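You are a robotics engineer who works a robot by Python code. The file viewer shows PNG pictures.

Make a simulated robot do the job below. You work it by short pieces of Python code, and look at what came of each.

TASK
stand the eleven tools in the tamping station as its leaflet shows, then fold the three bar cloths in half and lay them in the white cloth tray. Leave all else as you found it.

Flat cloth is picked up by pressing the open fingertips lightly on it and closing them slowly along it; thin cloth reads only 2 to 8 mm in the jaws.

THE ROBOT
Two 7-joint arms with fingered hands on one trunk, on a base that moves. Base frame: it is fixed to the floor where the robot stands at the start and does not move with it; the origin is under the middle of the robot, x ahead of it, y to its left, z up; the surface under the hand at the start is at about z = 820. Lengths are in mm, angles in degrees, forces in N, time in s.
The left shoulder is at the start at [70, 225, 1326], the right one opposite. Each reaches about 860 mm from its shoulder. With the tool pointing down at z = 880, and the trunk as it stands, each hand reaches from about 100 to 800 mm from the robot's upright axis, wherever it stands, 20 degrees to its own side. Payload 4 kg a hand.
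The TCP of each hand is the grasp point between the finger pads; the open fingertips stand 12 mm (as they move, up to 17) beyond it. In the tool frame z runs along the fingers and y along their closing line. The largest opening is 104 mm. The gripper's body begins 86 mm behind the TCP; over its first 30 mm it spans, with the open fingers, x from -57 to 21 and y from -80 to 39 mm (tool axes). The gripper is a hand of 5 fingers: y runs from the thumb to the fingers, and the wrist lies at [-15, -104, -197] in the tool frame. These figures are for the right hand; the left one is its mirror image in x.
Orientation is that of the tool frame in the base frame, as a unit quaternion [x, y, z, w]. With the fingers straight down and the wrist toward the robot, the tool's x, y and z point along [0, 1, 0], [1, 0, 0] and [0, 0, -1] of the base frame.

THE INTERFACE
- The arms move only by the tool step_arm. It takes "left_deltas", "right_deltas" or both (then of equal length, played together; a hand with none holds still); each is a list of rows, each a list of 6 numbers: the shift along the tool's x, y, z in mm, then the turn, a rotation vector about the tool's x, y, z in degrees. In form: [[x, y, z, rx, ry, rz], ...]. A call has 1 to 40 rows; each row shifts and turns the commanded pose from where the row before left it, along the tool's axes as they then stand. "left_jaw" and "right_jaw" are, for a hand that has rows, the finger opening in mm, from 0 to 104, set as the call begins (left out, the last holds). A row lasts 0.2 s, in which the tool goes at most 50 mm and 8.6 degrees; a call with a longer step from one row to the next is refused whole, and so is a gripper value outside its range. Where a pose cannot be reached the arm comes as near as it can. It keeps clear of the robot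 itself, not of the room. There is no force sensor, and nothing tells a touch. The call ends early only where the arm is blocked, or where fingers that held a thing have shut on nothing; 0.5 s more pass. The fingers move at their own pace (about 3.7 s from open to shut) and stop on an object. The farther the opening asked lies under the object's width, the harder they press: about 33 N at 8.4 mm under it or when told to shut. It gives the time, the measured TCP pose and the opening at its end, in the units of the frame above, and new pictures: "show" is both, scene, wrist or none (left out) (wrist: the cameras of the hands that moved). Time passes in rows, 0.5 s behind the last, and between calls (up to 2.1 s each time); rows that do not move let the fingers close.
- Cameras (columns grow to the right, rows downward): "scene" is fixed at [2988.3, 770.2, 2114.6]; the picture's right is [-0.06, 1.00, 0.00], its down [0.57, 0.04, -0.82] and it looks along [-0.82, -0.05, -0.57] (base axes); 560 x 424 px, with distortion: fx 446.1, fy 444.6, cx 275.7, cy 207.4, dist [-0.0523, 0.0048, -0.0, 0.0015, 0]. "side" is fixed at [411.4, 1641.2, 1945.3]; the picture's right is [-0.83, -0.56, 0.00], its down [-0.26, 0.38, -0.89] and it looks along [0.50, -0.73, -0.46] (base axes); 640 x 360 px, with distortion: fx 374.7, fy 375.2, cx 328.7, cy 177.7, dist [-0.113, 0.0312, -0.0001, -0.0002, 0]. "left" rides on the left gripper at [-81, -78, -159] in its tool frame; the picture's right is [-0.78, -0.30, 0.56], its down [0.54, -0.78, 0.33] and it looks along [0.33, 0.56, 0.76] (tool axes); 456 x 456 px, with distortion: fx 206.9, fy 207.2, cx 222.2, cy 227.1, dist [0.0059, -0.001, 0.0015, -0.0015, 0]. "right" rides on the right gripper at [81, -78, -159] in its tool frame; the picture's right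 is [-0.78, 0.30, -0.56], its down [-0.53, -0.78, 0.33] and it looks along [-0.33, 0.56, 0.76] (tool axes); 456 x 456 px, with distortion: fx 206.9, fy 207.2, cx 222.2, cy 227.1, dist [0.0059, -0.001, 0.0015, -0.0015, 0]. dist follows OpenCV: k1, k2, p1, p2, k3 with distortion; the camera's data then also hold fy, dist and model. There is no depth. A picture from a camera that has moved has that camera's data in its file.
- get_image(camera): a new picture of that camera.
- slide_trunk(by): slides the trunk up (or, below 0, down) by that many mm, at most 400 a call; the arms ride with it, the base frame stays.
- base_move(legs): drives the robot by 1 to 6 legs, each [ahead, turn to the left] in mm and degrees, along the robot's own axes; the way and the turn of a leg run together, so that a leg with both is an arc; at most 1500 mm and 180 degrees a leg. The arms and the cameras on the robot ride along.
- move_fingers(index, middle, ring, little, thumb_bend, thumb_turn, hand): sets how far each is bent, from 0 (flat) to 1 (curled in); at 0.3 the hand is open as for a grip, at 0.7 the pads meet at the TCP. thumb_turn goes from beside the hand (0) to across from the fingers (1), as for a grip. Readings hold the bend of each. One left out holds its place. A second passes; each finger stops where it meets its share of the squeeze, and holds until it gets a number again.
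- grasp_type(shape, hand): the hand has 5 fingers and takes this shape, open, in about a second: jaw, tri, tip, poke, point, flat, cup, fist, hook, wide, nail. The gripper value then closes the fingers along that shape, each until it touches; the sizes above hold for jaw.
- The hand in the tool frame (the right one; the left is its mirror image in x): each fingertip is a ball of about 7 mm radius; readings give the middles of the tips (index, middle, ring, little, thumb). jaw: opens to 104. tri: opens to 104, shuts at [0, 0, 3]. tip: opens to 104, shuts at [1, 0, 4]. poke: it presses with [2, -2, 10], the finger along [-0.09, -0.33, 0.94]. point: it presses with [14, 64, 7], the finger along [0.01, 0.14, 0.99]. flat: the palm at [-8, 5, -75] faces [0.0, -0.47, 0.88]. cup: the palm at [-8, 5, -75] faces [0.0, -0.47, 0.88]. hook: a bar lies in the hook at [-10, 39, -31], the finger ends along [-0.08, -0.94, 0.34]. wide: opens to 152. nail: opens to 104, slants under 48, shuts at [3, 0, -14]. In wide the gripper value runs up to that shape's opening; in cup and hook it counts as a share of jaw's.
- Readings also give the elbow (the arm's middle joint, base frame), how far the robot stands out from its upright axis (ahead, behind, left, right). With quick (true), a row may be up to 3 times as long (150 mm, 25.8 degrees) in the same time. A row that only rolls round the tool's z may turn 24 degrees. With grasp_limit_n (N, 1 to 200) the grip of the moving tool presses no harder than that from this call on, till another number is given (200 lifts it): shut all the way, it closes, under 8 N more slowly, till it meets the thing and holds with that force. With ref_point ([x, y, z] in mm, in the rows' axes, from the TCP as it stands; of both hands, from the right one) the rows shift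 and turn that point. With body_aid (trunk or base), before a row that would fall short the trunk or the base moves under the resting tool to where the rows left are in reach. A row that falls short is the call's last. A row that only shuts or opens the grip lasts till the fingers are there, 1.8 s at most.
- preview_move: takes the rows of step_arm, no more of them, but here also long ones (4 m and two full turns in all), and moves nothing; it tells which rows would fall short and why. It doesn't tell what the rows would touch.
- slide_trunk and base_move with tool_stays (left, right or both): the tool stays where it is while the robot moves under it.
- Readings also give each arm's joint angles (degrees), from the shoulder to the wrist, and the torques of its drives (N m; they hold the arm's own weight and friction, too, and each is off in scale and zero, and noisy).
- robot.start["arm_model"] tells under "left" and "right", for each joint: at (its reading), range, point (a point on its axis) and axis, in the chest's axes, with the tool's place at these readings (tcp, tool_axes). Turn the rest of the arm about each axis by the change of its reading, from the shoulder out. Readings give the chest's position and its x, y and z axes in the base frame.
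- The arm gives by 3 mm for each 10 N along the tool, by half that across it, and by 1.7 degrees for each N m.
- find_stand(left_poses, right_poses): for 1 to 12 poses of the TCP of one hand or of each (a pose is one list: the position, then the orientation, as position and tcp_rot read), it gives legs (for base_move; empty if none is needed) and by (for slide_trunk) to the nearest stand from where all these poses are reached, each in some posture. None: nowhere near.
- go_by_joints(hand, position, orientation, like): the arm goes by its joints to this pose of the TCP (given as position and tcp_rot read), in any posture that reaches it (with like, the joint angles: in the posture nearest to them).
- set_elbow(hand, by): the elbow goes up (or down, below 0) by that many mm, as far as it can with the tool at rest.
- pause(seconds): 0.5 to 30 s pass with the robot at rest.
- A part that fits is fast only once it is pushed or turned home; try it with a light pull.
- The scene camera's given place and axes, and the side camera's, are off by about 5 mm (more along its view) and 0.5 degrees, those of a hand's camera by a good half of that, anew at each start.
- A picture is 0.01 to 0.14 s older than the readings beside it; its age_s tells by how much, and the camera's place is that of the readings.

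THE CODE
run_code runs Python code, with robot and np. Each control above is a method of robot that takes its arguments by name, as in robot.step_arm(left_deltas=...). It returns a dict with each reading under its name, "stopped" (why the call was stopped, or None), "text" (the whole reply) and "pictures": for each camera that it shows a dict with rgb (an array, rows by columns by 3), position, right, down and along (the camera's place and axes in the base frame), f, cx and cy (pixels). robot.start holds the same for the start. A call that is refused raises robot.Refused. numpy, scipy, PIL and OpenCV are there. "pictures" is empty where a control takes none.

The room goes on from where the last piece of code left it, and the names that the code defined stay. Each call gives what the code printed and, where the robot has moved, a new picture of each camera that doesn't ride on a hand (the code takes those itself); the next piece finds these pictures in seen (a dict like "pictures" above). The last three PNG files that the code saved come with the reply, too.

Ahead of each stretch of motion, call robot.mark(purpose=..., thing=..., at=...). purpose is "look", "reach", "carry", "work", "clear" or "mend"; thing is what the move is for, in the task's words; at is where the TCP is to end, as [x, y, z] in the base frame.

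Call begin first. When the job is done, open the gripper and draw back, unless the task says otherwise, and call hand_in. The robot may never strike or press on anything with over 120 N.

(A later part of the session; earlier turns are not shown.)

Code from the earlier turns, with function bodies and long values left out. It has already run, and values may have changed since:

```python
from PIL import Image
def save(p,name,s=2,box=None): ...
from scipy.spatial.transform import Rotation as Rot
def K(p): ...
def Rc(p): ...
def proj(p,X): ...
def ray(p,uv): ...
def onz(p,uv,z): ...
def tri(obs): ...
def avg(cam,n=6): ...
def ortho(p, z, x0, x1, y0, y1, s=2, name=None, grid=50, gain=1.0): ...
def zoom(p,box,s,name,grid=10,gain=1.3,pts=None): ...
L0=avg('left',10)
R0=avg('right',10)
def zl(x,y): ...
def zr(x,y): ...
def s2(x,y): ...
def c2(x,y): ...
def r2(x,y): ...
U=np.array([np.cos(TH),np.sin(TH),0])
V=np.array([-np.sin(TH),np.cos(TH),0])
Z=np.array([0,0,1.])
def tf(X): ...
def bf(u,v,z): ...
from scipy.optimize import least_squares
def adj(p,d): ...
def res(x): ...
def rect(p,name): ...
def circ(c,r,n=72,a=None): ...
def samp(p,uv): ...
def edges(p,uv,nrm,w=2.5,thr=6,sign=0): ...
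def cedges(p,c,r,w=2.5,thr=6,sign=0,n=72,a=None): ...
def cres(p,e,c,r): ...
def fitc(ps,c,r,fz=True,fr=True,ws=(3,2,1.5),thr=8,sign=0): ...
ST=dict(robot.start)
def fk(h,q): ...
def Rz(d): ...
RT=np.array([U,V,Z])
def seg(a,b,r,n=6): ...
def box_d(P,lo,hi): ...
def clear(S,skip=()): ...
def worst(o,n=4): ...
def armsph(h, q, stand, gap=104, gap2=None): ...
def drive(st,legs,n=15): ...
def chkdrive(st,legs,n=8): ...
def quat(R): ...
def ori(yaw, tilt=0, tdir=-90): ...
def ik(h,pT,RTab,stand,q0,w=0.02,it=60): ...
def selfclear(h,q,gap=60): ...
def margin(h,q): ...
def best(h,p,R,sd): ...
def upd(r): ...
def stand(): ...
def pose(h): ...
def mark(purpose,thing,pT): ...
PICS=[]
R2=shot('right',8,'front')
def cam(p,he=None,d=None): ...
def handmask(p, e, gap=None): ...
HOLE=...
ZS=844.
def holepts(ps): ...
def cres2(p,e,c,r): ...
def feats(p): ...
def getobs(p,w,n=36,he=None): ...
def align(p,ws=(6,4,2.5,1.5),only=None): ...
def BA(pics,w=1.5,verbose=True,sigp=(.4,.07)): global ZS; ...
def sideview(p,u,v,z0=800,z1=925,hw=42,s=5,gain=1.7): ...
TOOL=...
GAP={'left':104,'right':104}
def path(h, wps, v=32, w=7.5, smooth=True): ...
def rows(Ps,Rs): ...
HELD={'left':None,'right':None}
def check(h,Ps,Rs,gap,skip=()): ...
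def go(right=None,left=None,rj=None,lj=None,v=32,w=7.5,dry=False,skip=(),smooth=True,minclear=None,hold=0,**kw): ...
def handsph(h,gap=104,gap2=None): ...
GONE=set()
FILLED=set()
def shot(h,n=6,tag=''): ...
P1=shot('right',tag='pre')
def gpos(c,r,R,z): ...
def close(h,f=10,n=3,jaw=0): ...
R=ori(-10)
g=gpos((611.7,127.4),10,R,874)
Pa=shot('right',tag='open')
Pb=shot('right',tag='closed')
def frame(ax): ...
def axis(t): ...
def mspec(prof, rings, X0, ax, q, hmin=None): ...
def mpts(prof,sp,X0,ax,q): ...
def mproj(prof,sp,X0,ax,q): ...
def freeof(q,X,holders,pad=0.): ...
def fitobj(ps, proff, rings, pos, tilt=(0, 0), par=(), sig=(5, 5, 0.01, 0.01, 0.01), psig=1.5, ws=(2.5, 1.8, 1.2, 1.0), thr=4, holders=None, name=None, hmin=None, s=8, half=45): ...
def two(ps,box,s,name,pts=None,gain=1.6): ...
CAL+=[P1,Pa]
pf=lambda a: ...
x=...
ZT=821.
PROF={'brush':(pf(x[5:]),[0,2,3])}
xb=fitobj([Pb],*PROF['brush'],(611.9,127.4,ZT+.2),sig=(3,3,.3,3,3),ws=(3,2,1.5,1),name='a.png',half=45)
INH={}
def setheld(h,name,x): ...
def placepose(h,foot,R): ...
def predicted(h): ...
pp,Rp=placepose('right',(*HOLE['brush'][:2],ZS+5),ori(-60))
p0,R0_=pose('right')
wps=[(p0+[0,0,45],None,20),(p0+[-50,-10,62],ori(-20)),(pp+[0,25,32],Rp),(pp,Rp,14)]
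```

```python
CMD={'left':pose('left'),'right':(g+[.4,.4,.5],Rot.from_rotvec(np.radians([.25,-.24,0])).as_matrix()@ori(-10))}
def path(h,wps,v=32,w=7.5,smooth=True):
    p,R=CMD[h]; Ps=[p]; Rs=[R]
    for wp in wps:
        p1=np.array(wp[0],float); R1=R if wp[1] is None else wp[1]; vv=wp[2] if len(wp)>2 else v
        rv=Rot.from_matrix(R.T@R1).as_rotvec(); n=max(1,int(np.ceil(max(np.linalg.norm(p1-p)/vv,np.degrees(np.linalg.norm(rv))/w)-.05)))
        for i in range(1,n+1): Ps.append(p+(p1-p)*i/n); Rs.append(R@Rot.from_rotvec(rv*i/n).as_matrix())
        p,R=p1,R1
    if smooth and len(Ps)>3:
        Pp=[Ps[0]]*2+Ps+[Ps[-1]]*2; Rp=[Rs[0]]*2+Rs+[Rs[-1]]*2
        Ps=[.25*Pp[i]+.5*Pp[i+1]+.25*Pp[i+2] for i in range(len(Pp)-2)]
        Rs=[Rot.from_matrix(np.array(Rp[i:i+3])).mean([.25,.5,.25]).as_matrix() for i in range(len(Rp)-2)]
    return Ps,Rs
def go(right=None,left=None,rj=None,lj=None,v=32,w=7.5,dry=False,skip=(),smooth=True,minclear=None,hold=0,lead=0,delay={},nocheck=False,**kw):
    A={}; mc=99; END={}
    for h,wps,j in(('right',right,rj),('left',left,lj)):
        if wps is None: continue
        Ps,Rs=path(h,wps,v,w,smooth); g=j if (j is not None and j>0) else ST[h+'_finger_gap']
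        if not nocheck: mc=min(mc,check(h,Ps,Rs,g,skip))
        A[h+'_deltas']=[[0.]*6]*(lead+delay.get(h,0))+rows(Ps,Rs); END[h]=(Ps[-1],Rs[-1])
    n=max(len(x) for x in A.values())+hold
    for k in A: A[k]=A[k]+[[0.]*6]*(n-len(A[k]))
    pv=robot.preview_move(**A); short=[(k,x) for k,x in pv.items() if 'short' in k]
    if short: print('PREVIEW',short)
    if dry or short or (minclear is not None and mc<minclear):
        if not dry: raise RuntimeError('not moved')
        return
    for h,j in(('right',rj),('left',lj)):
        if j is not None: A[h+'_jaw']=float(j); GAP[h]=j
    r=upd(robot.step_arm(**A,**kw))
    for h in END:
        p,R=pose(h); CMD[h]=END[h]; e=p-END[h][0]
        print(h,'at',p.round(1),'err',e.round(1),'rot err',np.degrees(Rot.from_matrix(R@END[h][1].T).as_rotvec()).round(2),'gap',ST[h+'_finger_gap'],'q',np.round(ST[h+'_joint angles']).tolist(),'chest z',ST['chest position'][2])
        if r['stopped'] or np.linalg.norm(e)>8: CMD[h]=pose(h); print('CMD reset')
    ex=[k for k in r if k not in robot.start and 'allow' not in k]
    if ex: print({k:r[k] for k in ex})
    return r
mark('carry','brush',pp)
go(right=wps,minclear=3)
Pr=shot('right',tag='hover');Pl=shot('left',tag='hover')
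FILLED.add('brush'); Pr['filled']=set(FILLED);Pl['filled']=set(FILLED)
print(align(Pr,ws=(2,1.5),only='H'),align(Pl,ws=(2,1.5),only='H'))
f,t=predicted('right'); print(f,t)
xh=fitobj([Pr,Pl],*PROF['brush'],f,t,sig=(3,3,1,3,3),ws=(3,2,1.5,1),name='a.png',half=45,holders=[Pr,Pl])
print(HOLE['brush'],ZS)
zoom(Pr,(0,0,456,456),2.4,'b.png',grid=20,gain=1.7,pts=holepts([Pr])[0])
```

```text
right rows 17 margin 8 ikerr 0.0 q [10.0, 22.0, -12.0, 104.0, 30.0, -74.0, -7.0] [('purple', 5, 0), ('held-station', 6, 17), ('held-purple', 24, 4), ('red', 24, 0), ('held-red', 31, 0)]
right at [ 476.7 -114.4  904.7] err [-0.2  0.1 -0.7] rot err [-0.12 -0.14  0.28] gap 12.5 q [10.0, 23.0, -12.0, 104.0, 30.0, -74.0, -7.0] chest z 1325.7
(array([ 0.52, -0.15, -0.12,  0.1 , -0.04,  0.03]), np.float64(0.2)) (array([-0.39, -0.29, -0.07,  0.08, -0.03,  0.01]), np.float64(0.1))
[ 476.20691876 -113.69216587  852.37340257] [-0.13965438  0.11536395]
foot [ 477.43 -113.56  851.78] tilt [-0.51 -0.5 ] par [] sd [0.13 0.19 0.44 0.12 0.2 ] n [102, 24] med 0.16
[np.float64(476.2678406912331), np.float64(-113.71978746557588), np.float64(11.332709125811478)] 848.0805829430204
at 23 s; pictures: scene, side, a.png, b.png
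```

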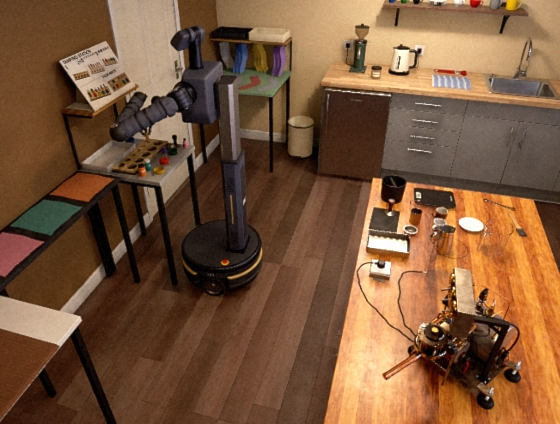

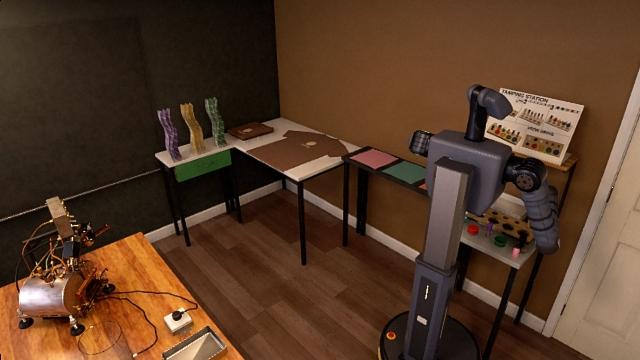

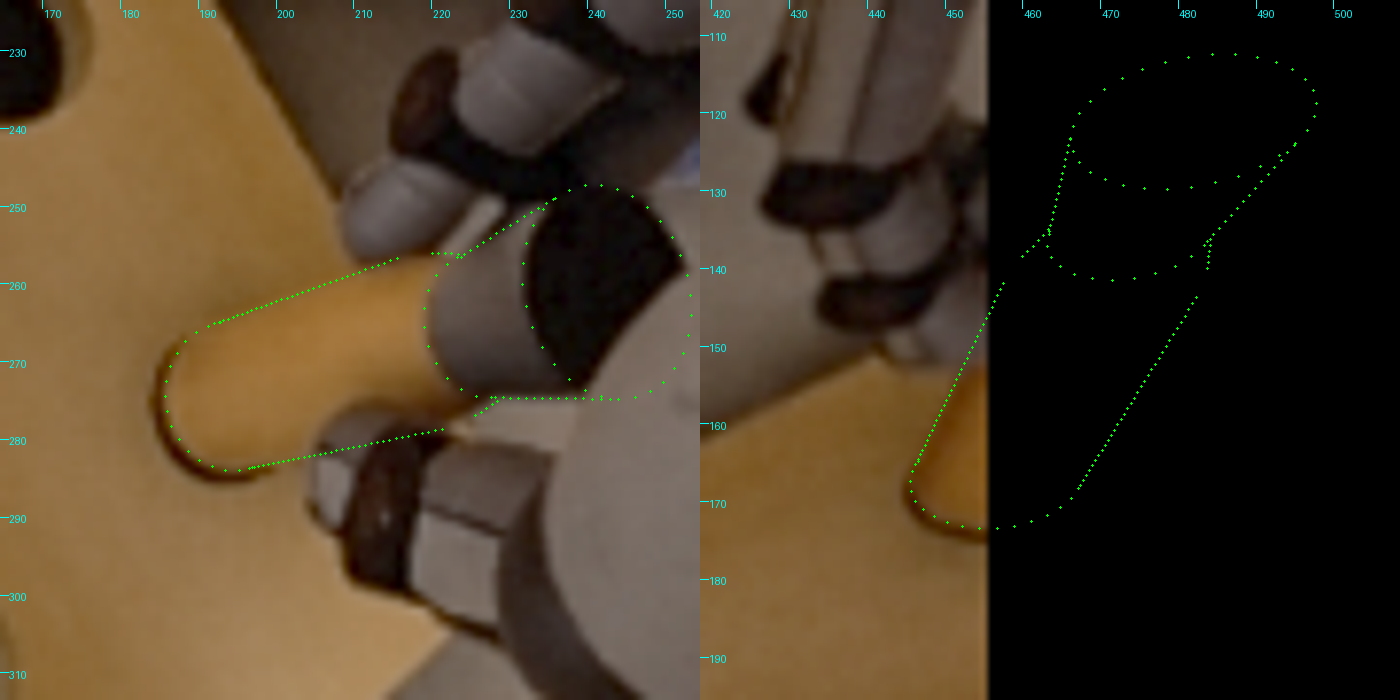

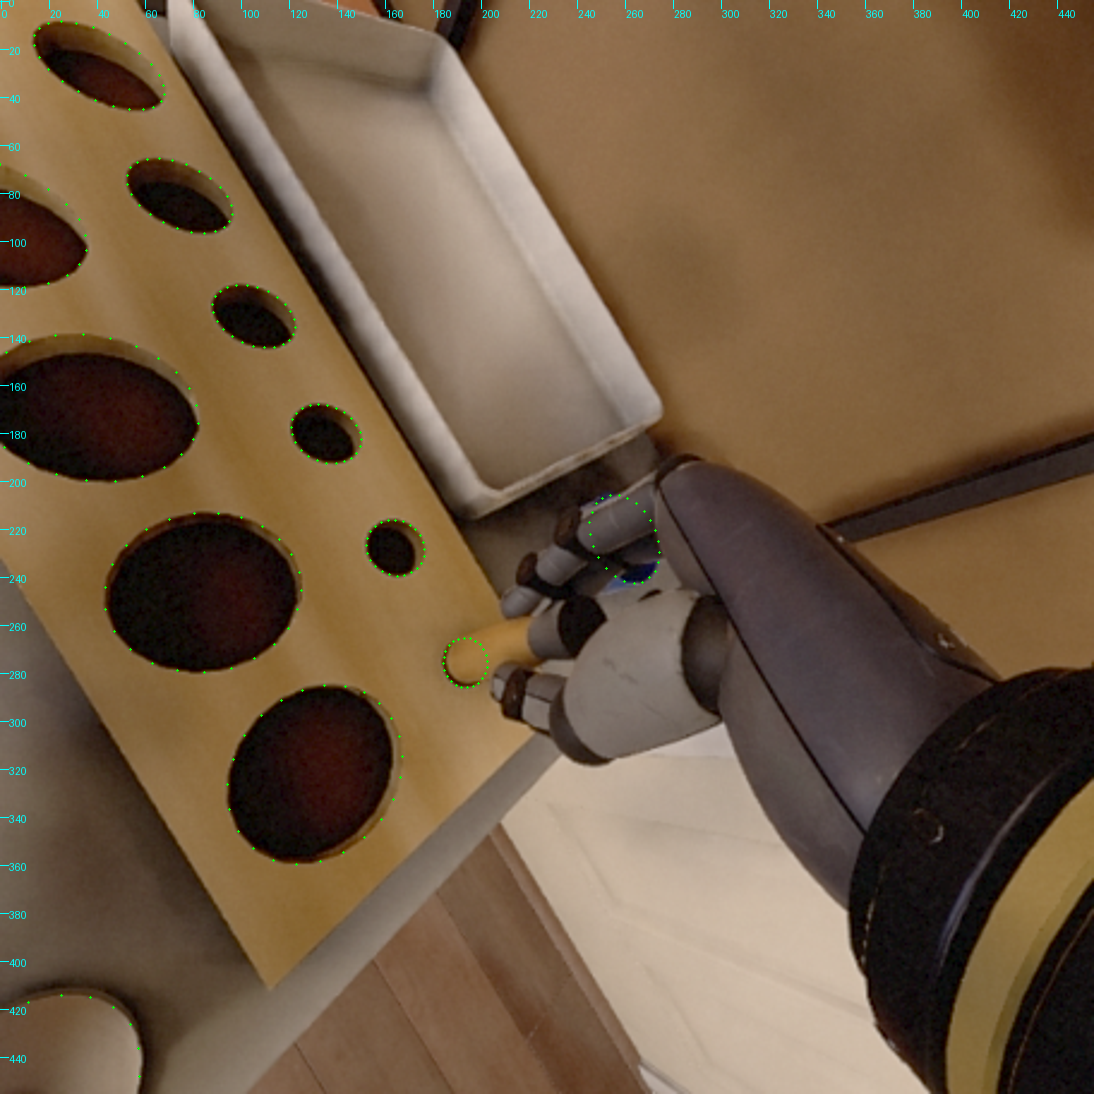

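```python
def insert(h,name,x,depth=12.3,fixtilt=True,stop=None):
    p,R=CMD[h]; hole=np.array([*HOLE[name][:2],ZS]); d=hole-x[:3]
    dR=np.eye(3)
    if fixtilt:
        a=RT@axis(x[3:5]); dR=Rot.from_rotvec(np.cross(a,Z)).as_matrix()
    p1=x[:3]+dR@(p-x[:3])+[d[0],d[1],0]; R1=dR@R; up=-d[2]
    dz=up+depth if stop is None else stop
    wps=[(p1-[0,0,min(1,max(up-2,0))],R1,50),(p1-[0,0,max(up-.5,1.2)],R1,2.5),(p1-[0,0,dz],R1,3.5)]
    mark('carry',name,wps[-1][0]); print('corr',d.round(2))
    return go(**{h:wps},smooth=False,nocheck=True)
def verify(h,name,cams=None,zs=3,**kw):
    ps=[shot(c,tag='ver') for c in (cams or [h])]; 
    for p in ps: print(align(p,ws=(2,1.5),only='H'),end=' ')
    f,t=predicted(h); print('pred',f.round(1),t.round(1))
    x=fitobj(ps,*PROF[name],f,t,sig=(3,3,zs,3,3),ws=(3,2,1.5,1),name='a.png',holders=ps,**kw); print('hole',np.round(HOLE[name],2),round(ZS,2)); return x,ps
setheld('right','brush',xh)
insert('right','brush',xh)
xv,ps=verify('right','brush',['right','left'],hmin=13)
```

```text
in hand: foot [ 0.52  1.9  52.9 ] axis deg [-0.08 -2.28]
corr [-1.17 -0.16 -3.69]
right at [ 475.8 -114.2  889.2] err [-0.4  0.  -0.2] rot err [ 0.18 -0.11  0.18] gap 12.5 q [9.0, 22.0, -12.0, 102.0, 29.0, -72.0, -9.0] chest z 1326.1
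(array([ 0.38, -0.24, -0.35,  0.26, -0.18,  0.04]), np.float64(0.18)) (array([-0.42, -0.22, -0.06,  0.05, -0.03,  0.02]), np.float64(0.1)) pred [ 476.1 -113.5  836.3] [ 0.  -0.3]
foot [ 475.71 -114.8   836.07] tilt [0.13 0.23] par [] sd [0.23 0.43 0.74 0.21 0.48] n [71, 9] med 0.17
hole [ 476.27 -113.72   11.33] 848.08
at 24 s; pictures: scene, side, a.png
```

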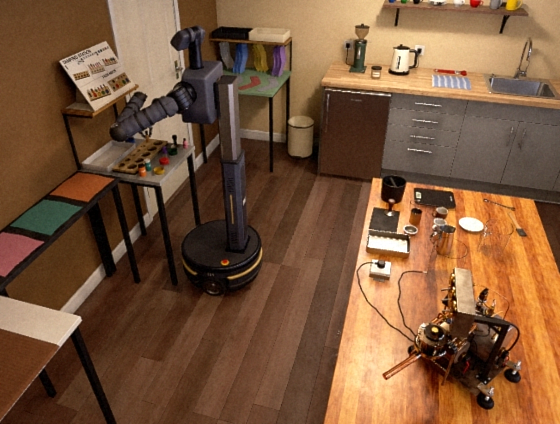

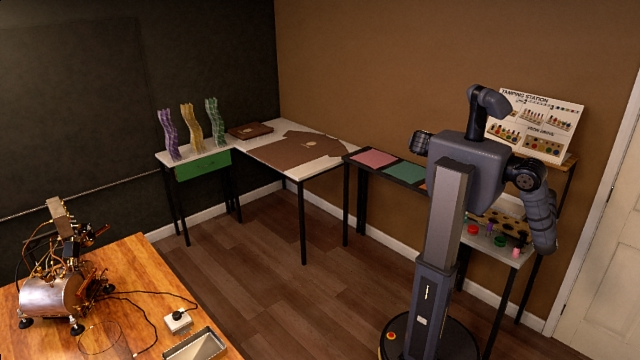

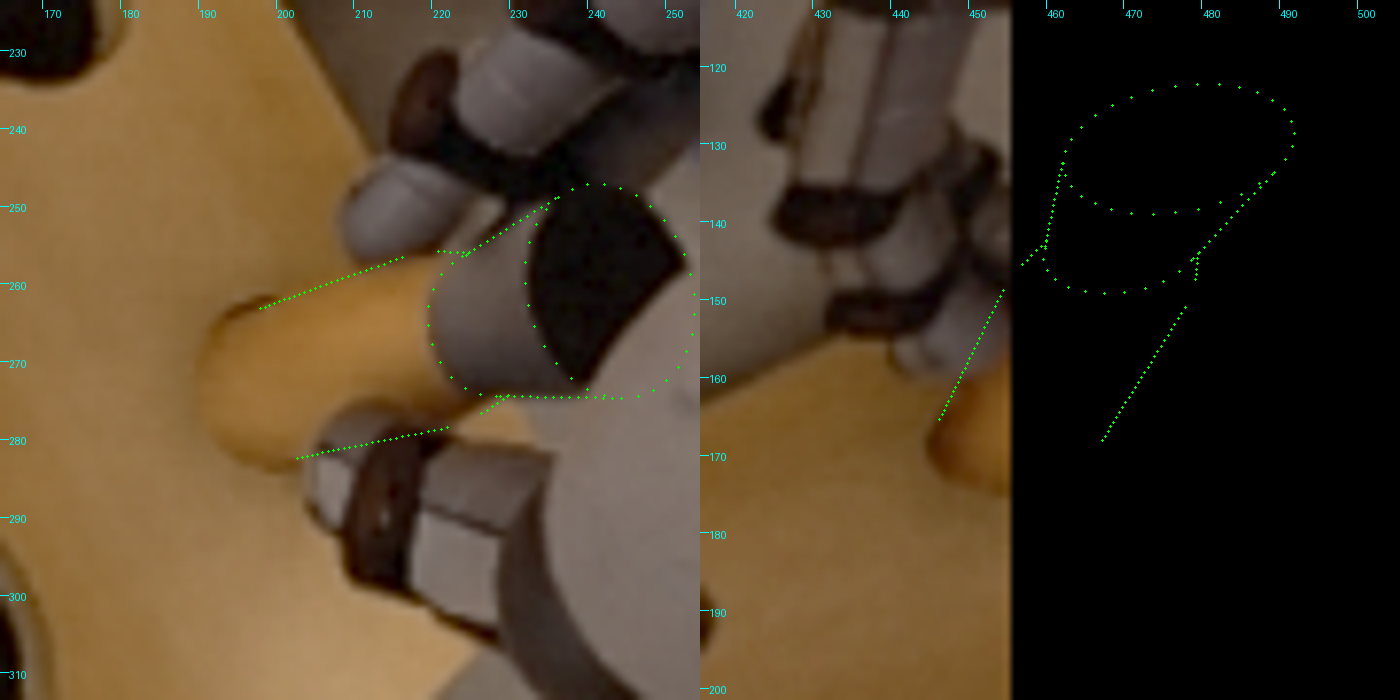

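```python
def released(h,name):
    H=np.array(PROF[name][0]); TOOL[name]=[HOLE[name][0],HOLE[name][1],ZS-12+H[-1,0],H[:,1].max()]; HELD[h]=None; FILLED.add(name)
released('right','brush')
p,R=CMD['right']; Rn=ori(-45)
mark('clear','brush',p+[0,0,52])
go(right=[(p+[0,0,30],None,15),(p+[0,0,58],None,25),((570,-20,948),ori(-52)),((607.3,79.7,926),Rn)],rj=48,lead=3,minclear=0)
P1=shot('right',tag='pre'); print(align(P1,ws=(2,1.5)))
pf=lambda a:[(0,a[0]),(a[1],a[2]),(a[3],a[4]),(a[5],a[6]),(a[7],a[8])]
x=fitobj([R0,L0,R2,P1],pf,[0,1,4],(607.5,79.7,ZT),par=(12.5,35,12.5,56,10.5,74,12.3,79,11.3),sig=(3,3,.3,.01,.01),name='a.png',half=35,thr=3)
zoom(P1,(0,0,456,456),2.4,'b.png',grid=20,gain=1.7)
```

```text
right rows 15 margin 11 ikerr 0.0 q [-10.0, 18.0, -30.0, 133.0, 12.0, -78.0, -1.0] [('brush', 9, 0), ('purple', 21, 14), ('station', 29, 0), ('trayN', 47, 0), ('trayF', 48, 0)]
right at [606.9  80.  924.9] err [-0.4  0.3 -1.1] rot err [0.05 0.16 0.08] gap 47.9 q [-10.0, 19.0, -31.0, 133.0, 12.0, -78.0, -1.0] chest z 1325.4
(array([-0.09,  0.13,  0.02, -0.1 ,  0.01, -0.03]), np.float64(0.11))
foot [606.76  77.86 821.1 ] tilt [0. 0.] par [13.02 39.35 13.08 56.   11.6  74.02 12.23 79.34 12.49] sd [0.05 0.05 0.22 0.01 0.01 0.07 0.33 0.07 1.21 0.13 1.5  0.16 0.28 0.08] n [152, 148, 83, 158] med 0.18
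at 30 s; pictures: scene, side, a.png, b.png
```

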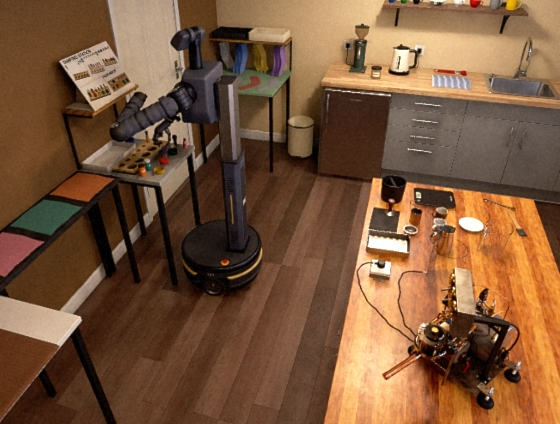

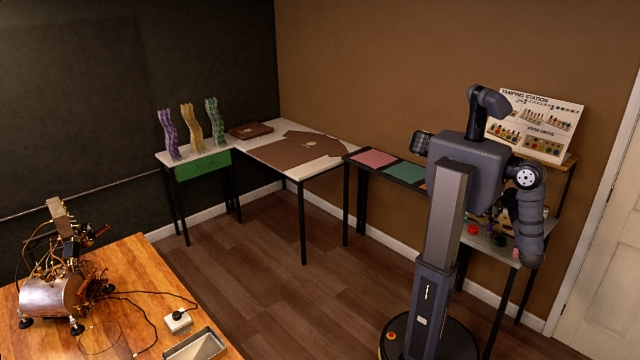

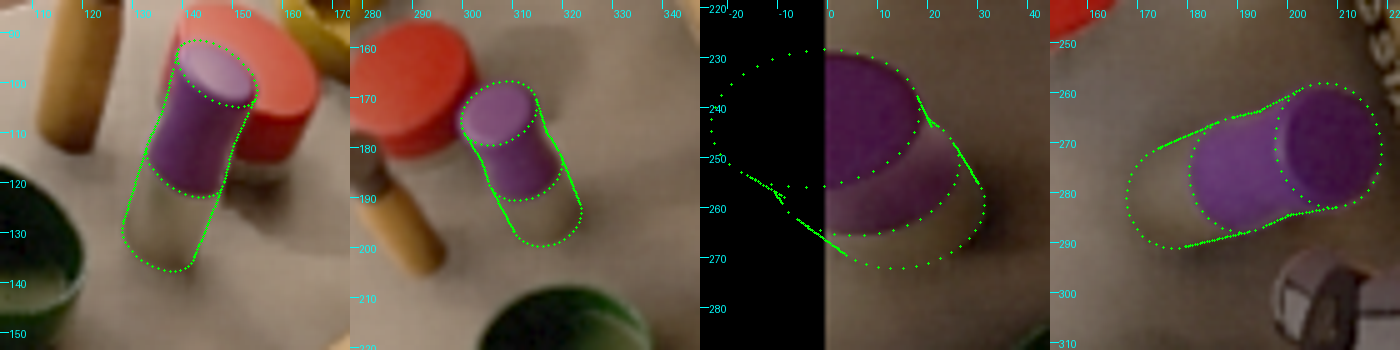

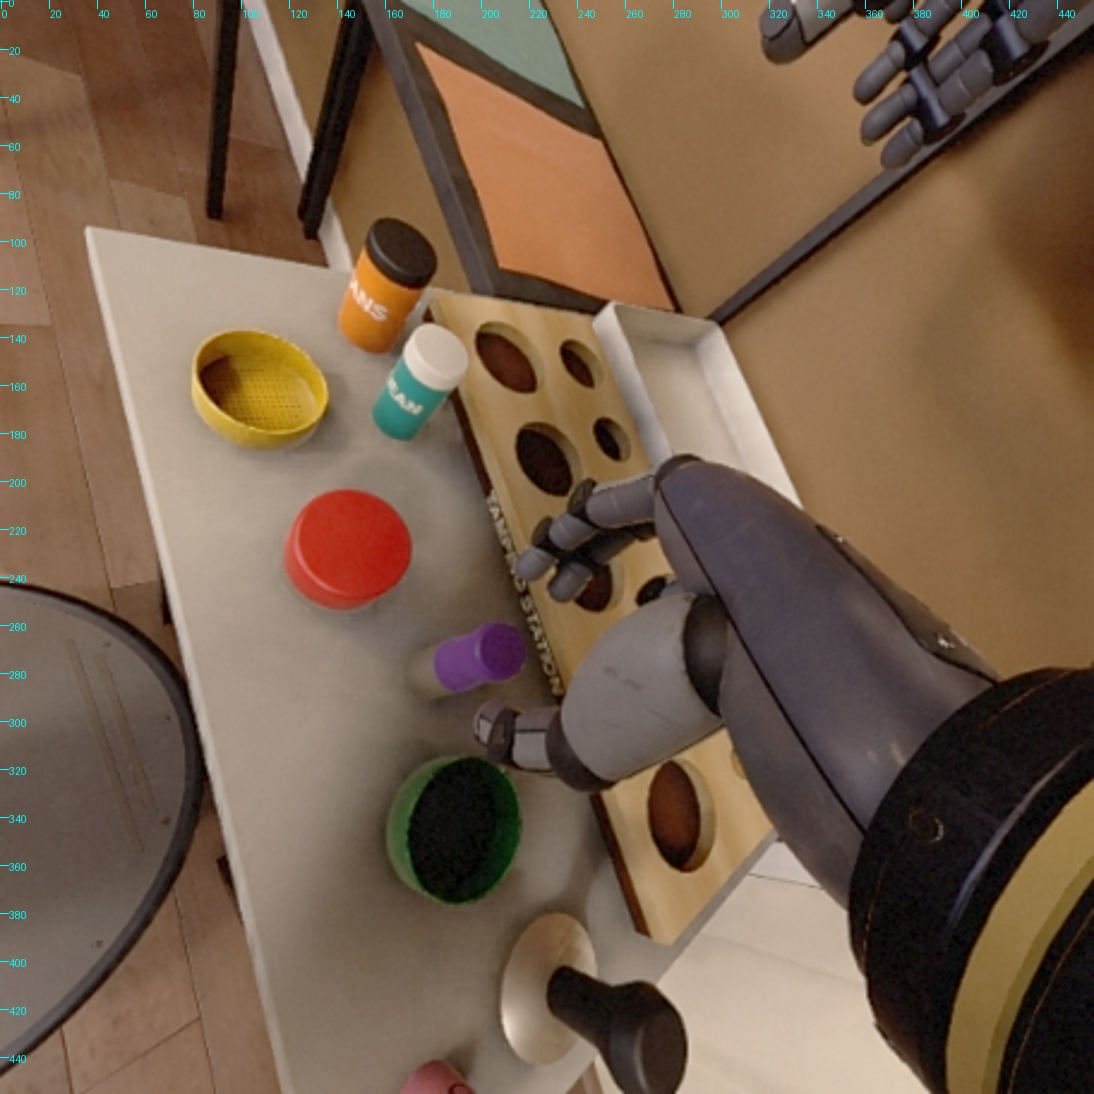

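```python
PROF['purple']=(pf(x[5:]),[0,1,4]); POS={'purple':x[:3].copy()}
def pick(h,name,z,yc=-.5,f=10,R=None,minclear=2,via=None):
    R=CMD[h][1] if R is None else R; c=POS[name]; g=np.array([c[0],c[1],z])-R[:,1]*yc
    e=pose(h)[0]-CMD[h][0]; g[:2]-=.5*e[:2]
    mark('reach',name,g); go(**{h:(via or [])+[(g,R)]},v=20,skip=(name,),minclear=minclear)
    Pa=shot(h,tag='open'); print(align(Pa,ws=(2,1.5))); close(h,f,1); Pb=shot(h,tag='closed'); Pb['gone'].add(name); print(align(Pb,ws=(2,1.5)))
    xa=fitobj([Pa],*PROF[name],c,sig=(2,2,.3,.01,.01),thr=3)
    xb=fitobj([Pb],*PROF[name],xa[:3]+[0,0,.1],sig=(3,3,.3,3,3),ws=(3,2,1.5,1),name='a.png',thr=3)
    setheld(h,name,xb); return xb
xb=pick('right','purple',878)
pp,Rp=placepose('right',(*HOLE['purple'][:2],ZS+5),ori(-60))
p0=CMD['right'][0]
wps=[(p0+[0,0,25],None,16),(p0+[-12,-35,52],None),(pp+[8,25,22],Rp),(pp,Rp,12)]
go(right=wps,dry=True)
```

```text
right rows 5 margin 11 ikerr 0.0 q [-12.0, 19.0, -31.0, 126.0, 11.0, -68.0, -2.0] [('green', 27, 5), ('red', 32, 5), ('station', 44, 5), ('table', 46, 5), ('teal', 93, 5)]
right at [607.   77.9 877.1] err [-0.3  0.5 -0.9] rot err [-0.01  0.26  0.19] gap 47.9 q [-12.0, 20.0, -31.0, 126.0, 11.0, -68.0, -2.0] chest z 1325.4
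(array([ 0.18, -0.06, -0.15, -0.11,  0.04, -0.05]), np.float64(0.18))
gap 13.9 [[9.0, 13.5, 3.9], [-9.6, 11.2, 4.1], [-24.4, -6.8, -60.3], [-35.9, -8.5, -65.8], [0.5, -18.4, 2.0]] t 33.0 [607.2  77.9 877.5]
(array([ 0.07,  0.03, -0.12, -0.11,  0.05, -0.04]), np.float64(0.18))
foot [606.82  78.02 820.96] tilt [-0.  0.] par [] sd [0.05 0.18 0.25 0.01 0.01] n [166] med 0.17
foot [606.86  78.39 821.06] tilt [ 0.14 -1.36] par [] sd [0.09 0.23 0.29 0.15 0.22] n [101] med 0.16
in hand: foot [ 0.18 -0.4  56.44] axis deg [-0.95  0.92]
right rows 14 margin 14 ikerr 0.0 q [11.0, 17.0, -18.0, 106.0, 21.0, -72.0, -2.0] [('held-station', 6, 14), ('held-green', 30, 3), ('red', 33, 0), ('brush', 34, 14), ('green', 35, 0)]
at 33 s; pictures: scene, side, a.png
```

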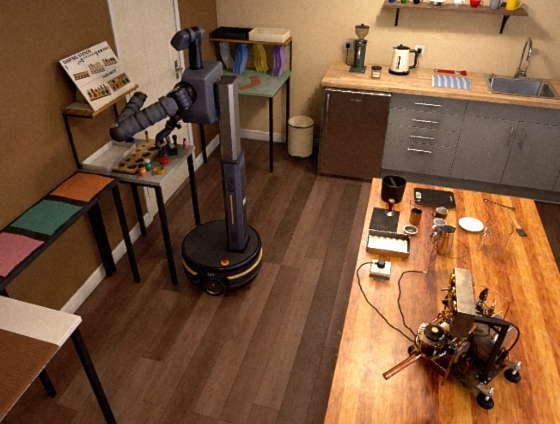

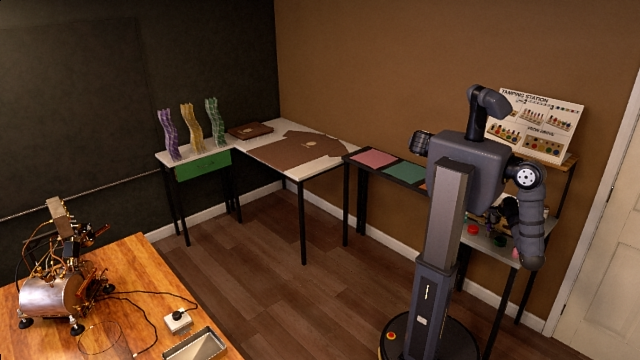

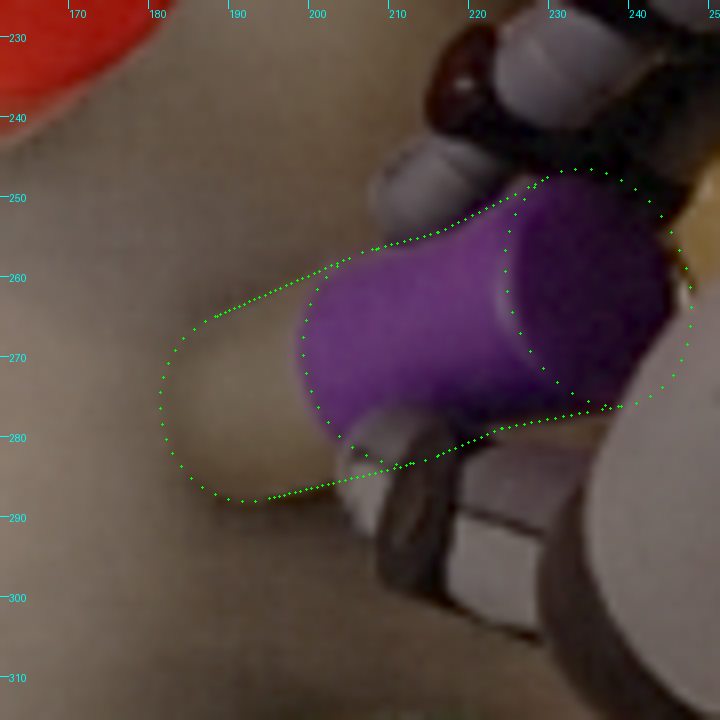

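```python
def hover(h,name,cams,zs=1.0,thr=3):
    ps=[shot(c,tag='hover') for c in cams]
    for p in ps: p['filled'].add(name); print(align(p,ws=(2,1.5),only='H'),end=' ')
    f,t=predicted(h); print('pred',f.round(2),t.round(1))
    x=fitobj(ps,*PROF[name],f,t,sig=(3,3,zs,3,3),ws=(3,2,1.5,1),holders=ps,thr=thr)
    bx=[];pts=[]
    for p in ps:
        q=cam(p); pr,rg=PROF[name]; X0=bf(*x[:3]); ax=axis(x[3:5]); c=proj(q,(X0+ax*pr[-1][0]*.3)[None])[0].astype(int); bx.append((c[0]-45,c[1]-45,c[0]+45,c[1]+45))
        pts.append(np.r_[mproj(pr,mspec(pr,rg,X0,ax,q)[::2],X0,ax,q)[0],proj(q,circ(bf(*HOLE[name][:2],ZS),HOLE[name][2],36))])
    two(ps,bx,7.5,'a.png',pts)
    print('hole',np.round(HOLE[name],2),'off',(x[:3]-[*HOLE[name][:2],ZS]).round(2)); setheld(h,name,x); return x,ps
mark('carry','purple needle tool',pp)
go(right=wps,minclear=3)
xh,ps=hover('right','purple',['right','left'])
```

```text
right rows 14 margin 14 ikerr 0.0 q [11.0, 17.0, -18.0, 106.0, 21.0, -72.0, -2.0] [('held-station', 6, 14), ('held-green', 30, 3), ('red', 33, 0), ('brush', 34, 14), ('green', 35, 0)]
right at [ 539.7 -112.6  909. ] err [ 0.   0.  -0.5] rot err [-0.05 -0.13 -0.06] gap 13.9 q [10.0, 17.0, -18.0, 106.0, 21.0, -72.0, -2.0] chest z 1325.3
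(array([ 0.41, -0.4 , -0.12,  0.19, -0.05,  0.01]), np.float64(0.2)) (array([-0.11, -0.05, -0.22,  0.02,  0.05,  0.02]), np.float64(0.1)) pred [ 539.39 -113.46  852.56] [-0.1  0. ]
foot [ 541.24 -110.5   852.65] tilt [-2.18 -2.05] par [] sd [0.12 0.22 0.41 0.15 0.16] n [95, 87] med 0.22
hole [ 539.23 -113.46   13.73] off [2.01 2.96 4.57]
in hand: foot [ 3.25 -2.05 56.28] axis deg [-3.76  1.72]
at 36 s; pictures: scene, side, a.png
```

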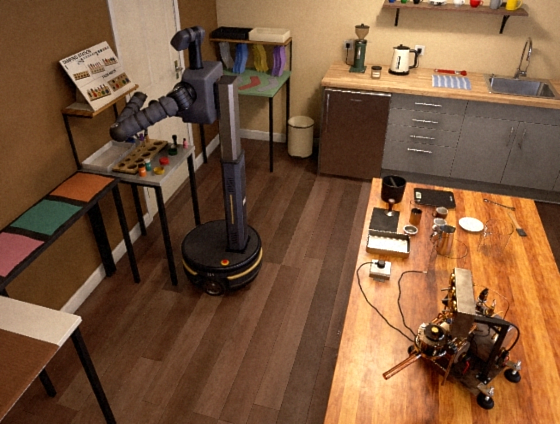

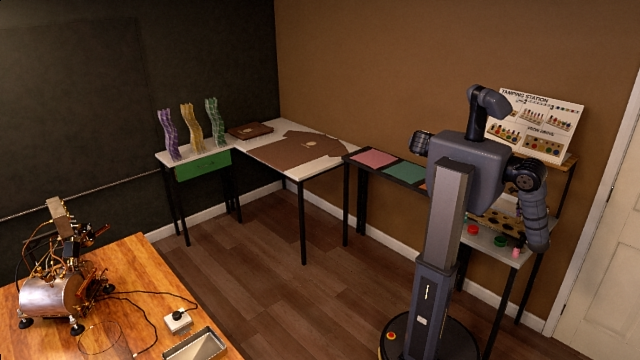

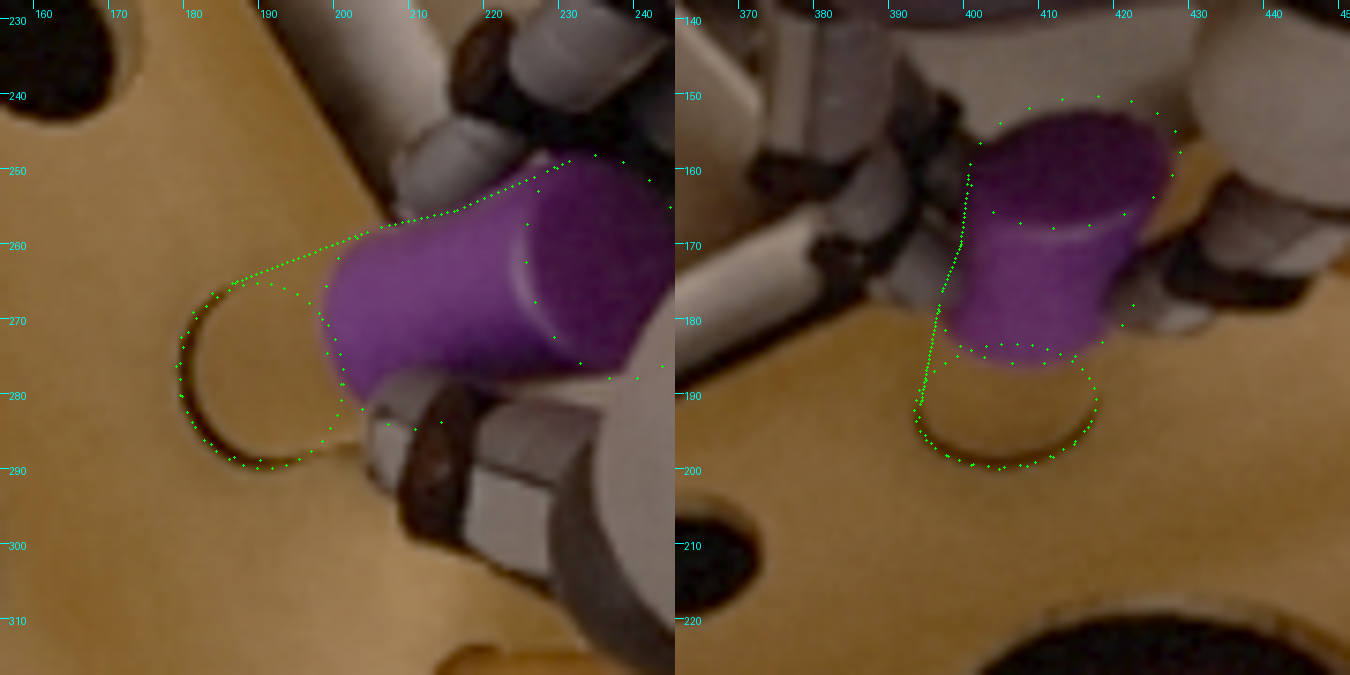

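```python
def fitobj(ps,proff,rings,pos,tilt=(0,0),par=(),sig=(5,5,.01,.01,.01),psig=1.5,ws=(2.5,1.8,1.2,1.0),thr=4,holders=None,name=None,hmin=None,s=8,half=45,footpol=0,quiet=False):
    x0=np.r_[pos,tilt,par].astype(float); x=x0.copy(); sg=np.r_[sig,np.ones(len(par))*psig]; qs=[cam(p) for p in ps]
    pf=proff if callable(proff) else (lambda a:proff)
    for w in ws:
        O=[]
        for p,q in zip(ps,qs):
            X0=bf(*x[:3]); ax=axis(x[3:5]); pr=pf(x[5:]); sp=mspec(pr,rings,X0,ax,q,hmin); uv,nr,X=mproj(pr,sp,X0,ax,q)
            e,ok,m=edges(q,uv,nr,w,thr)
            if footpol:
                k=((X-X0)@ax<10); c=proj(q,X0+((X-X0)@ax)[:,None]*ax); no=nr*np.sign(((uv-c)*nr).sum(1))[:,None]
                e2,ok2,m2=edges(q,uv,no,w,thr,footpol); e[k]=e2[k]; ok[k]=ok2[k]
            ok&=freeof(q,X,holders or [p]); O.append((sp[ok],e[ok]))
        def f(y):
            out=[]
            for q,(sp,e) in zip(qs,O):
                if len(sp): uv,nr,X=mproj(pf(y[5:]),sp,bf(*y[:3]),axis(y[3:5]),q); out.append(((e-uv)*nr).sum(1))
            r=np.concatenate(out); c=max(.25,w/5); r=np.sign(r)*np.sqrt(c*c*np.log1p((r/c)**2))/.4
            return np.r_[r,(y-x0)/sg]
        so=least_squares(f,x,x_scale=sg); x=so.x
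    sd=np.sqrt(np.diag(np.linalg.inv(so.jac.T@so.jac)))
    if not quiet: print('foot',x[:3].round(2),'tilt',x[3:5].round(2),'par',x[5:].round(2),'sd',sd[:5].round(2),'n',[len(o[0]) for o in O],'med',round(np.median(np.abs(so.fun[:-len(x)]))*.4,2))
    if name:
        bx=[];pts=[]
        for q,(sp,e) in zip(qs,O):
            pr=pf(x[5:]); c=proj(q,(bf(*x[:3])+axis(x[3:5])*pr[-1][0]*.4)[None])[0].astype(int); bx.append((c[0]-half,c[1]-half,c[0]+half,c[1]+half))
            pts.append(mproj(pr,mspec(pr,rings,bf(*x[:3]),axis(x[3:5]),q,hmin),bf(*x[:3]),axis(x[3:5]),q)[0])
        two(ps,bx,min(s,1400/len(ps)/2/half),name,pts)
    return x
Pa=[p for p in PICS if p['tag']=='open'][-1]; Pb=[p for p in PICS if p['tag']=='closed'][-1]
pf=lambda a:[(0,a[0]),(a[1],a[2]),(a[3],a[4]),(a[5],a[6]),(a[7],a[8])]
x=fitobj([R0,L0,R2,P1,Pa],pf,[0,1,4],(606.8,77.9,ZT),par=(13,39.3,13,58,11.4,77,12.6,79.5,11.3),sig=(3,3,.3,.01,.01),half=35,thr=3,ws=(1.2,1,.8),psig=.7)
PROF['purple']=(pf(x[5:]),[0,1,4])
xb=fitobj([Pb],*PROF['purple'],x[:3],sig=(3,3,.3,3,3),ws=(2,1.5,1),thr=3)
def toolframe(p,x):
    q=cam(p); Rd=Rot.from_rotvec(np.radians(p.get('d',np.zeros(6))[3:])).as_matrix(); Rr=Rd@p['R']; t=p['tcp']+p.get('d',np.zeros(6))[:3]
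    return Rr.T@(bf(*x[:3])-t), Rr.T@axis(x[3:5])
def fromtool(p,fa):
    Rd=Rot.from_rotvec(np.radians(p.get('d',np.zeros(6))[3:])).as_matrix(); Rr=Rd@p['R']; t=p['tcp']+p.get('d',np.zeros(6))[:3]
    a=RT@Rr@fa[1]; return RT@(t+Rr@fa[0]), np.degrees(a[:2]/a[2])
FA={'right':toolframe(Pb,xb)}
def hover(h,name,cams=None,ps=None,zs=1.0,thr=3,footpol=-1,ws=(2,1.5,1),hmin=None,sig=None):
    if ps is None:
        ps=[shot(c,tag='hover') for c in cams]
        for p in ps: p['filled'].add(name); print(align(p,ws=(2,1.5),only='H'),end=' ')
    f,t=fromtool(ps[0],FA[h]); print('pred',f.round(2),t.round(1))
    x=fitobj(ps,*PROF[name],f,t,sig=sig or (2,2,zs,2,2),ws=ws,holders=ps,thr=thr,footpol=footpol,hmin=hmin)
    bx=[];pts=[]
    for p in ps:
        q=cam(p); pr,rg=PROF[name]; X0=bf(*x[:3]); ax=axis(x[3:5]); c=proj(q,(X0+ax*pr[-1][0]*.3)[None])[0].astype(int); hf=int(max(45,2.0*HOLE[name][2])); bx.append((c[0]-hf,c[1]-hf,c[0]+hf,c[1]+hf))
        pts.append(np.r_[mproj(pr,mspec(pr,rg,X0,ax,q,hmin)[::2],X0,ax,q)[0],proj(q,circ(bf(*HOLE[name][:2],ZS),HOLE[name][2],36))])
    two(ps,bx,337/hf,'a.png',pts)
    print('hole',np.round(HOLE[name],2),'off',(x[:3]-[*HOLE[name][:2],ZS]).round(2)); setheld(h,name,x); return x,ps
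xh,ps=hover('right','purple',ps=ps)
```

```text
foot [606.77  77.9  821.04] tilt [0. 0.] par [13.   39.48 13.13 58.05 11.41 77.06 12.48 80.59 11.04] sd [0.03 0.05 0.19 0.01 0.01] n [148, 126, 72, 160, 161] med 0.17
foot [606.91  78.18 821.  ] tilt [-0.19 -0.02] par [] sd [0.09 0.22 0.29 0.14 0.21] n [106] med 0.13
pred [ 539.86 -113.7   852.51] [-0.2  1.1]
foot [ 539.64 -113.37  852.05] tilt [-0.17  0.67] par [] sd [0.11 0.17 0.35 0.11 0.14] n [93, 87] med 0.15
hole [ 539.23 -113.46   13.73] off [0.41 0.09 3.97]
in hand: foot [ 0.44 -0.37 56.95] axis deg [-0.66  0.36]
at 36 s; pictures: a.png
```

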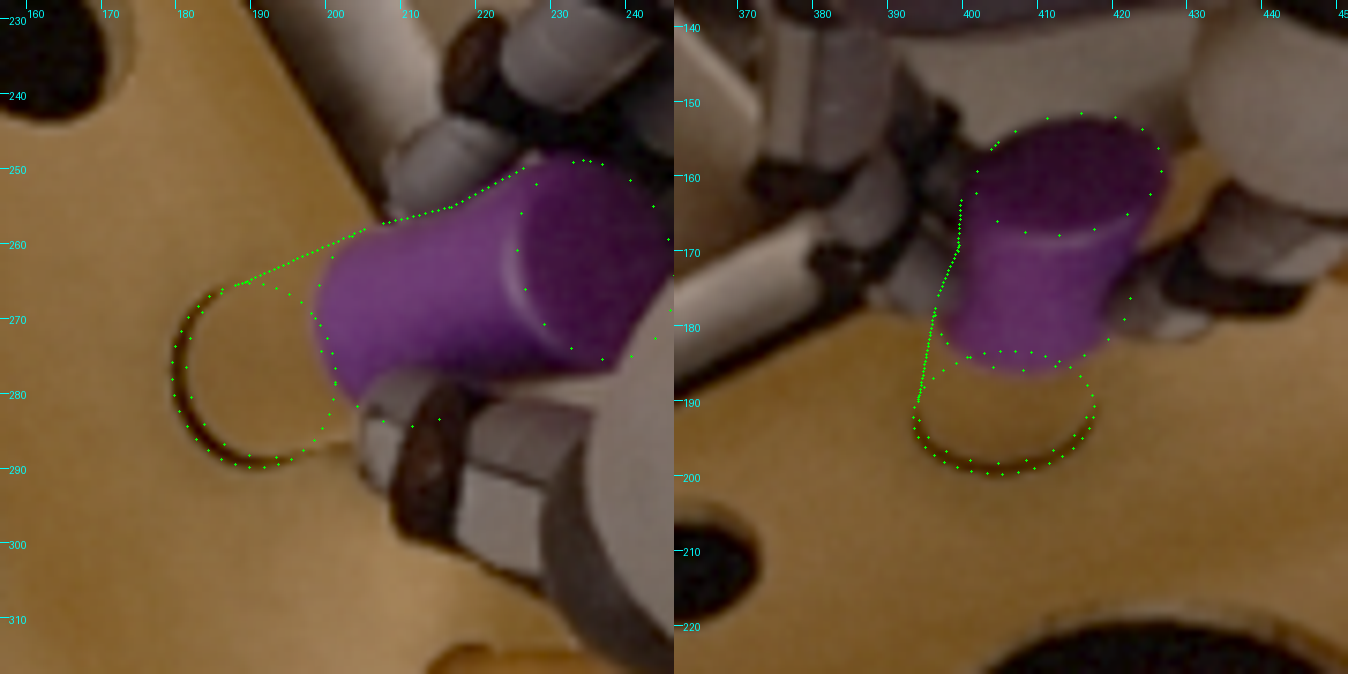

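```python
NAMES=dict(brush='brush',purple='purple needle tool',pink='pink bottle',teal='teal cleaner tube',orange='orange bean tube',white='white cocoa shaker',blue='blue cup',green='green cup',yellow='yellow basket',red='red leveller',tamper='tamper')
def mark(purpose,thing,pT): robot.mark(purpose=purpose,thing=NAMES.get(thing,thing),at=[float(x) for x in (RT.T@np.array(pT,float)).round(1)])
FA['right']=toolframe(ps[0],xh)
insert('right','purple',xh)
xv,ps=hover('right','purple',['right','left'],zs=3,hmin=14,footpol=0)
```

```text
corr [-0.41 -0.09 -3.97]
right at [ 539.4 -112.9  893.2] err [ 0.   0.5 -0.1] rot err [-0.08 -0.05 -0.06] gap 14.9 q [10.0, 17.0, -19.0, 104.0, 21.0, -70.0, -2.0] chest z 1325.3
(array([ 0.34, -0.43, -0.31,  0.26, -0.07, -0.02]), np.float64(0.19)) (array([-0.25, -0.54, -0.08,  0.14,  0.01,  0.03]), np.float64(0.09)) pred [ 539.08 -112.96  836.07] [ 0.1 -0. ]
foot [ 538.57 -112.35  836.87] tilt [ 0.16 -0.74] par [] sd [0.18 0.28 0.34 0.17 0.27] n [73, 74] med 0.17
hole [ 539.23 -113.46   13.73] off [ -0.66   1.11 -11.21]
in hand: foot [ 0.26 -1.21 56.32] axis deg [-0.98  1.07]
at 38 s; pictures: scene, side, a.png
```

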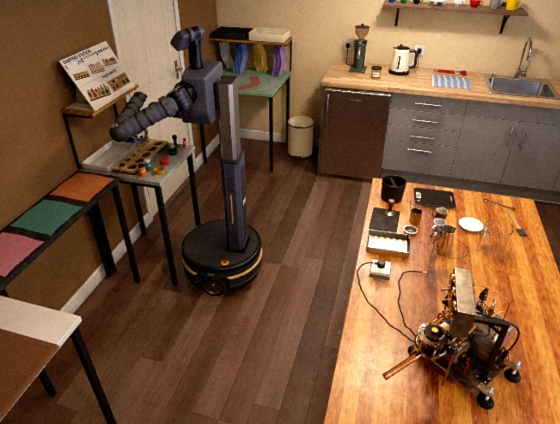

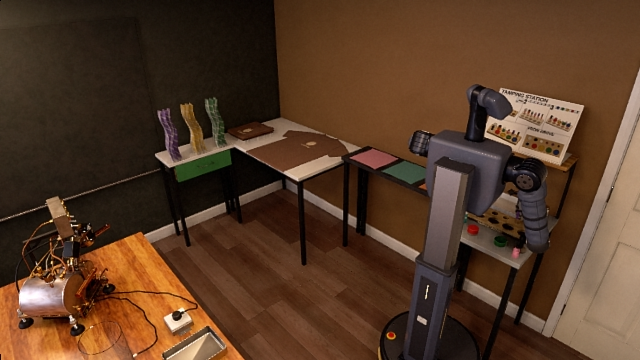

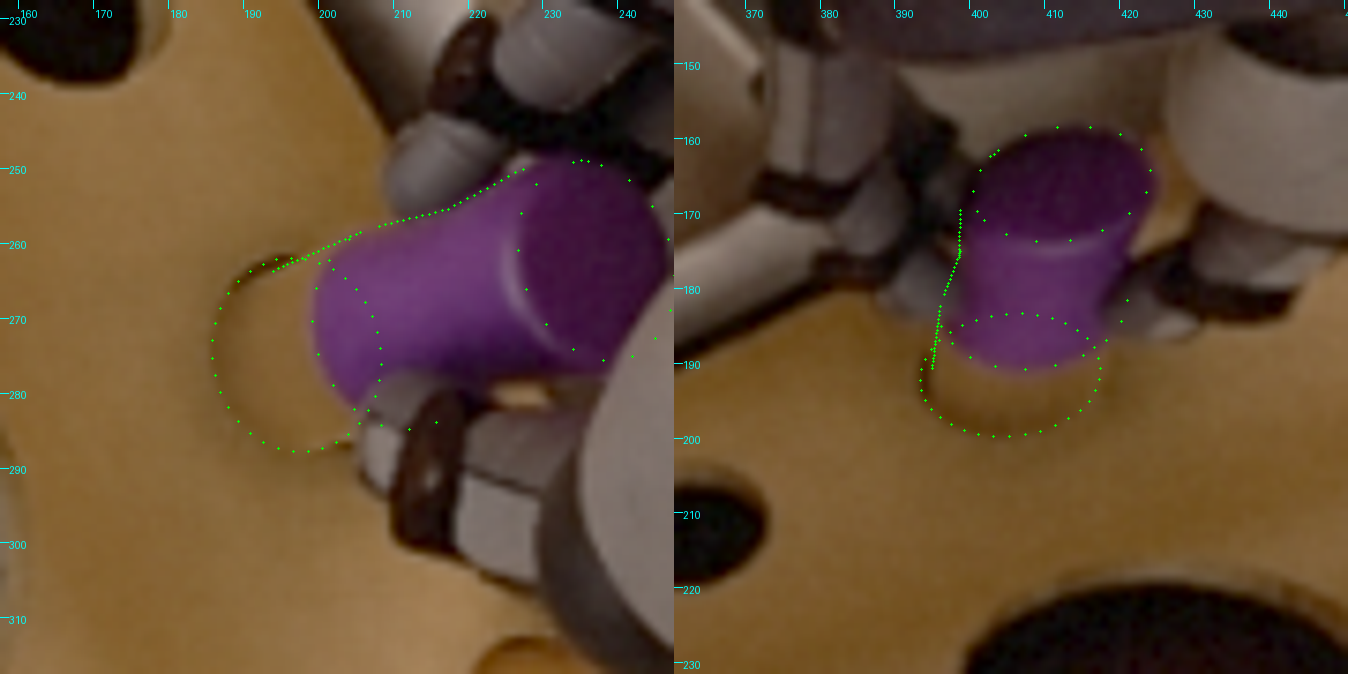

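```python
released('right','purple')
p,R=CMD['right']; Rn=ori(-140)
mark('clear','purple',p+[0,0,52])
wps=[(p+[0,0,25],None,15),(p+[0,0,48],None,25),((500,10,942),ori(-100)),((455,112,932),ori(-133)),((439.7,132.8,912),Rn)]
go(right=wps,rj=52,lead=2,minclear=3)
P1=shot('right',tag='pre'); print(align(P1,ws=(2,1.5)))
pf=lambda a:[(0,a[0]),(a[1],a[2]),(a[3],a[4]),(a[5],a[6]),(a[7],a[8])]
x=fitobj([R0,L0,R2,P1],pf,[0,1,4],(439.7,132.8,ZT),par=(14.5,45,14.5,53,7.5,62,7.5,65,6.5),sig=(3,3,.3,.01,.01),name='a.png',half=35,thr=3,psig=2)
zoom(P1,(0,0,456,456),2.4,'b.png',grid=20,gain=1.7)
```

```text
right rows 17 margin 3 ikerr 0.0 q [-35.0, -1.0, -18.0, 139.0, -46.0, -89.0, 62.0] [('purple', 11, 0), ('tamper', 15, 15), ('pink', 21, 17), ('brush', 23, 0), ('trayF', 29, 0)]
right at [439.5 133.1 911.5] err [-0.2  0.3 -0.5] rot err [-0.18 -0.18  0.19] gap 52.1 q [-32.0, 10.0, -24.0, 140.0, -41.0, -97.0, 71.0] chest z 1325.3
(array([ 0.81, -0.67,  0.67,  0.2 ,  0.16, -0.07]), np.float64(0.17))
foot [439.99 132.49 820.85] tilt [ 0. -0.] par [14.41 38.34 14.54 51.87  7.68 61.99  7.92 63.62  7.87] sd [0.06 0.03 0.22 0.01 0.01] n [70, 122, 120, 127] med 0.17
at 43 s; pictures: scene, side, a.png, b.png
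```

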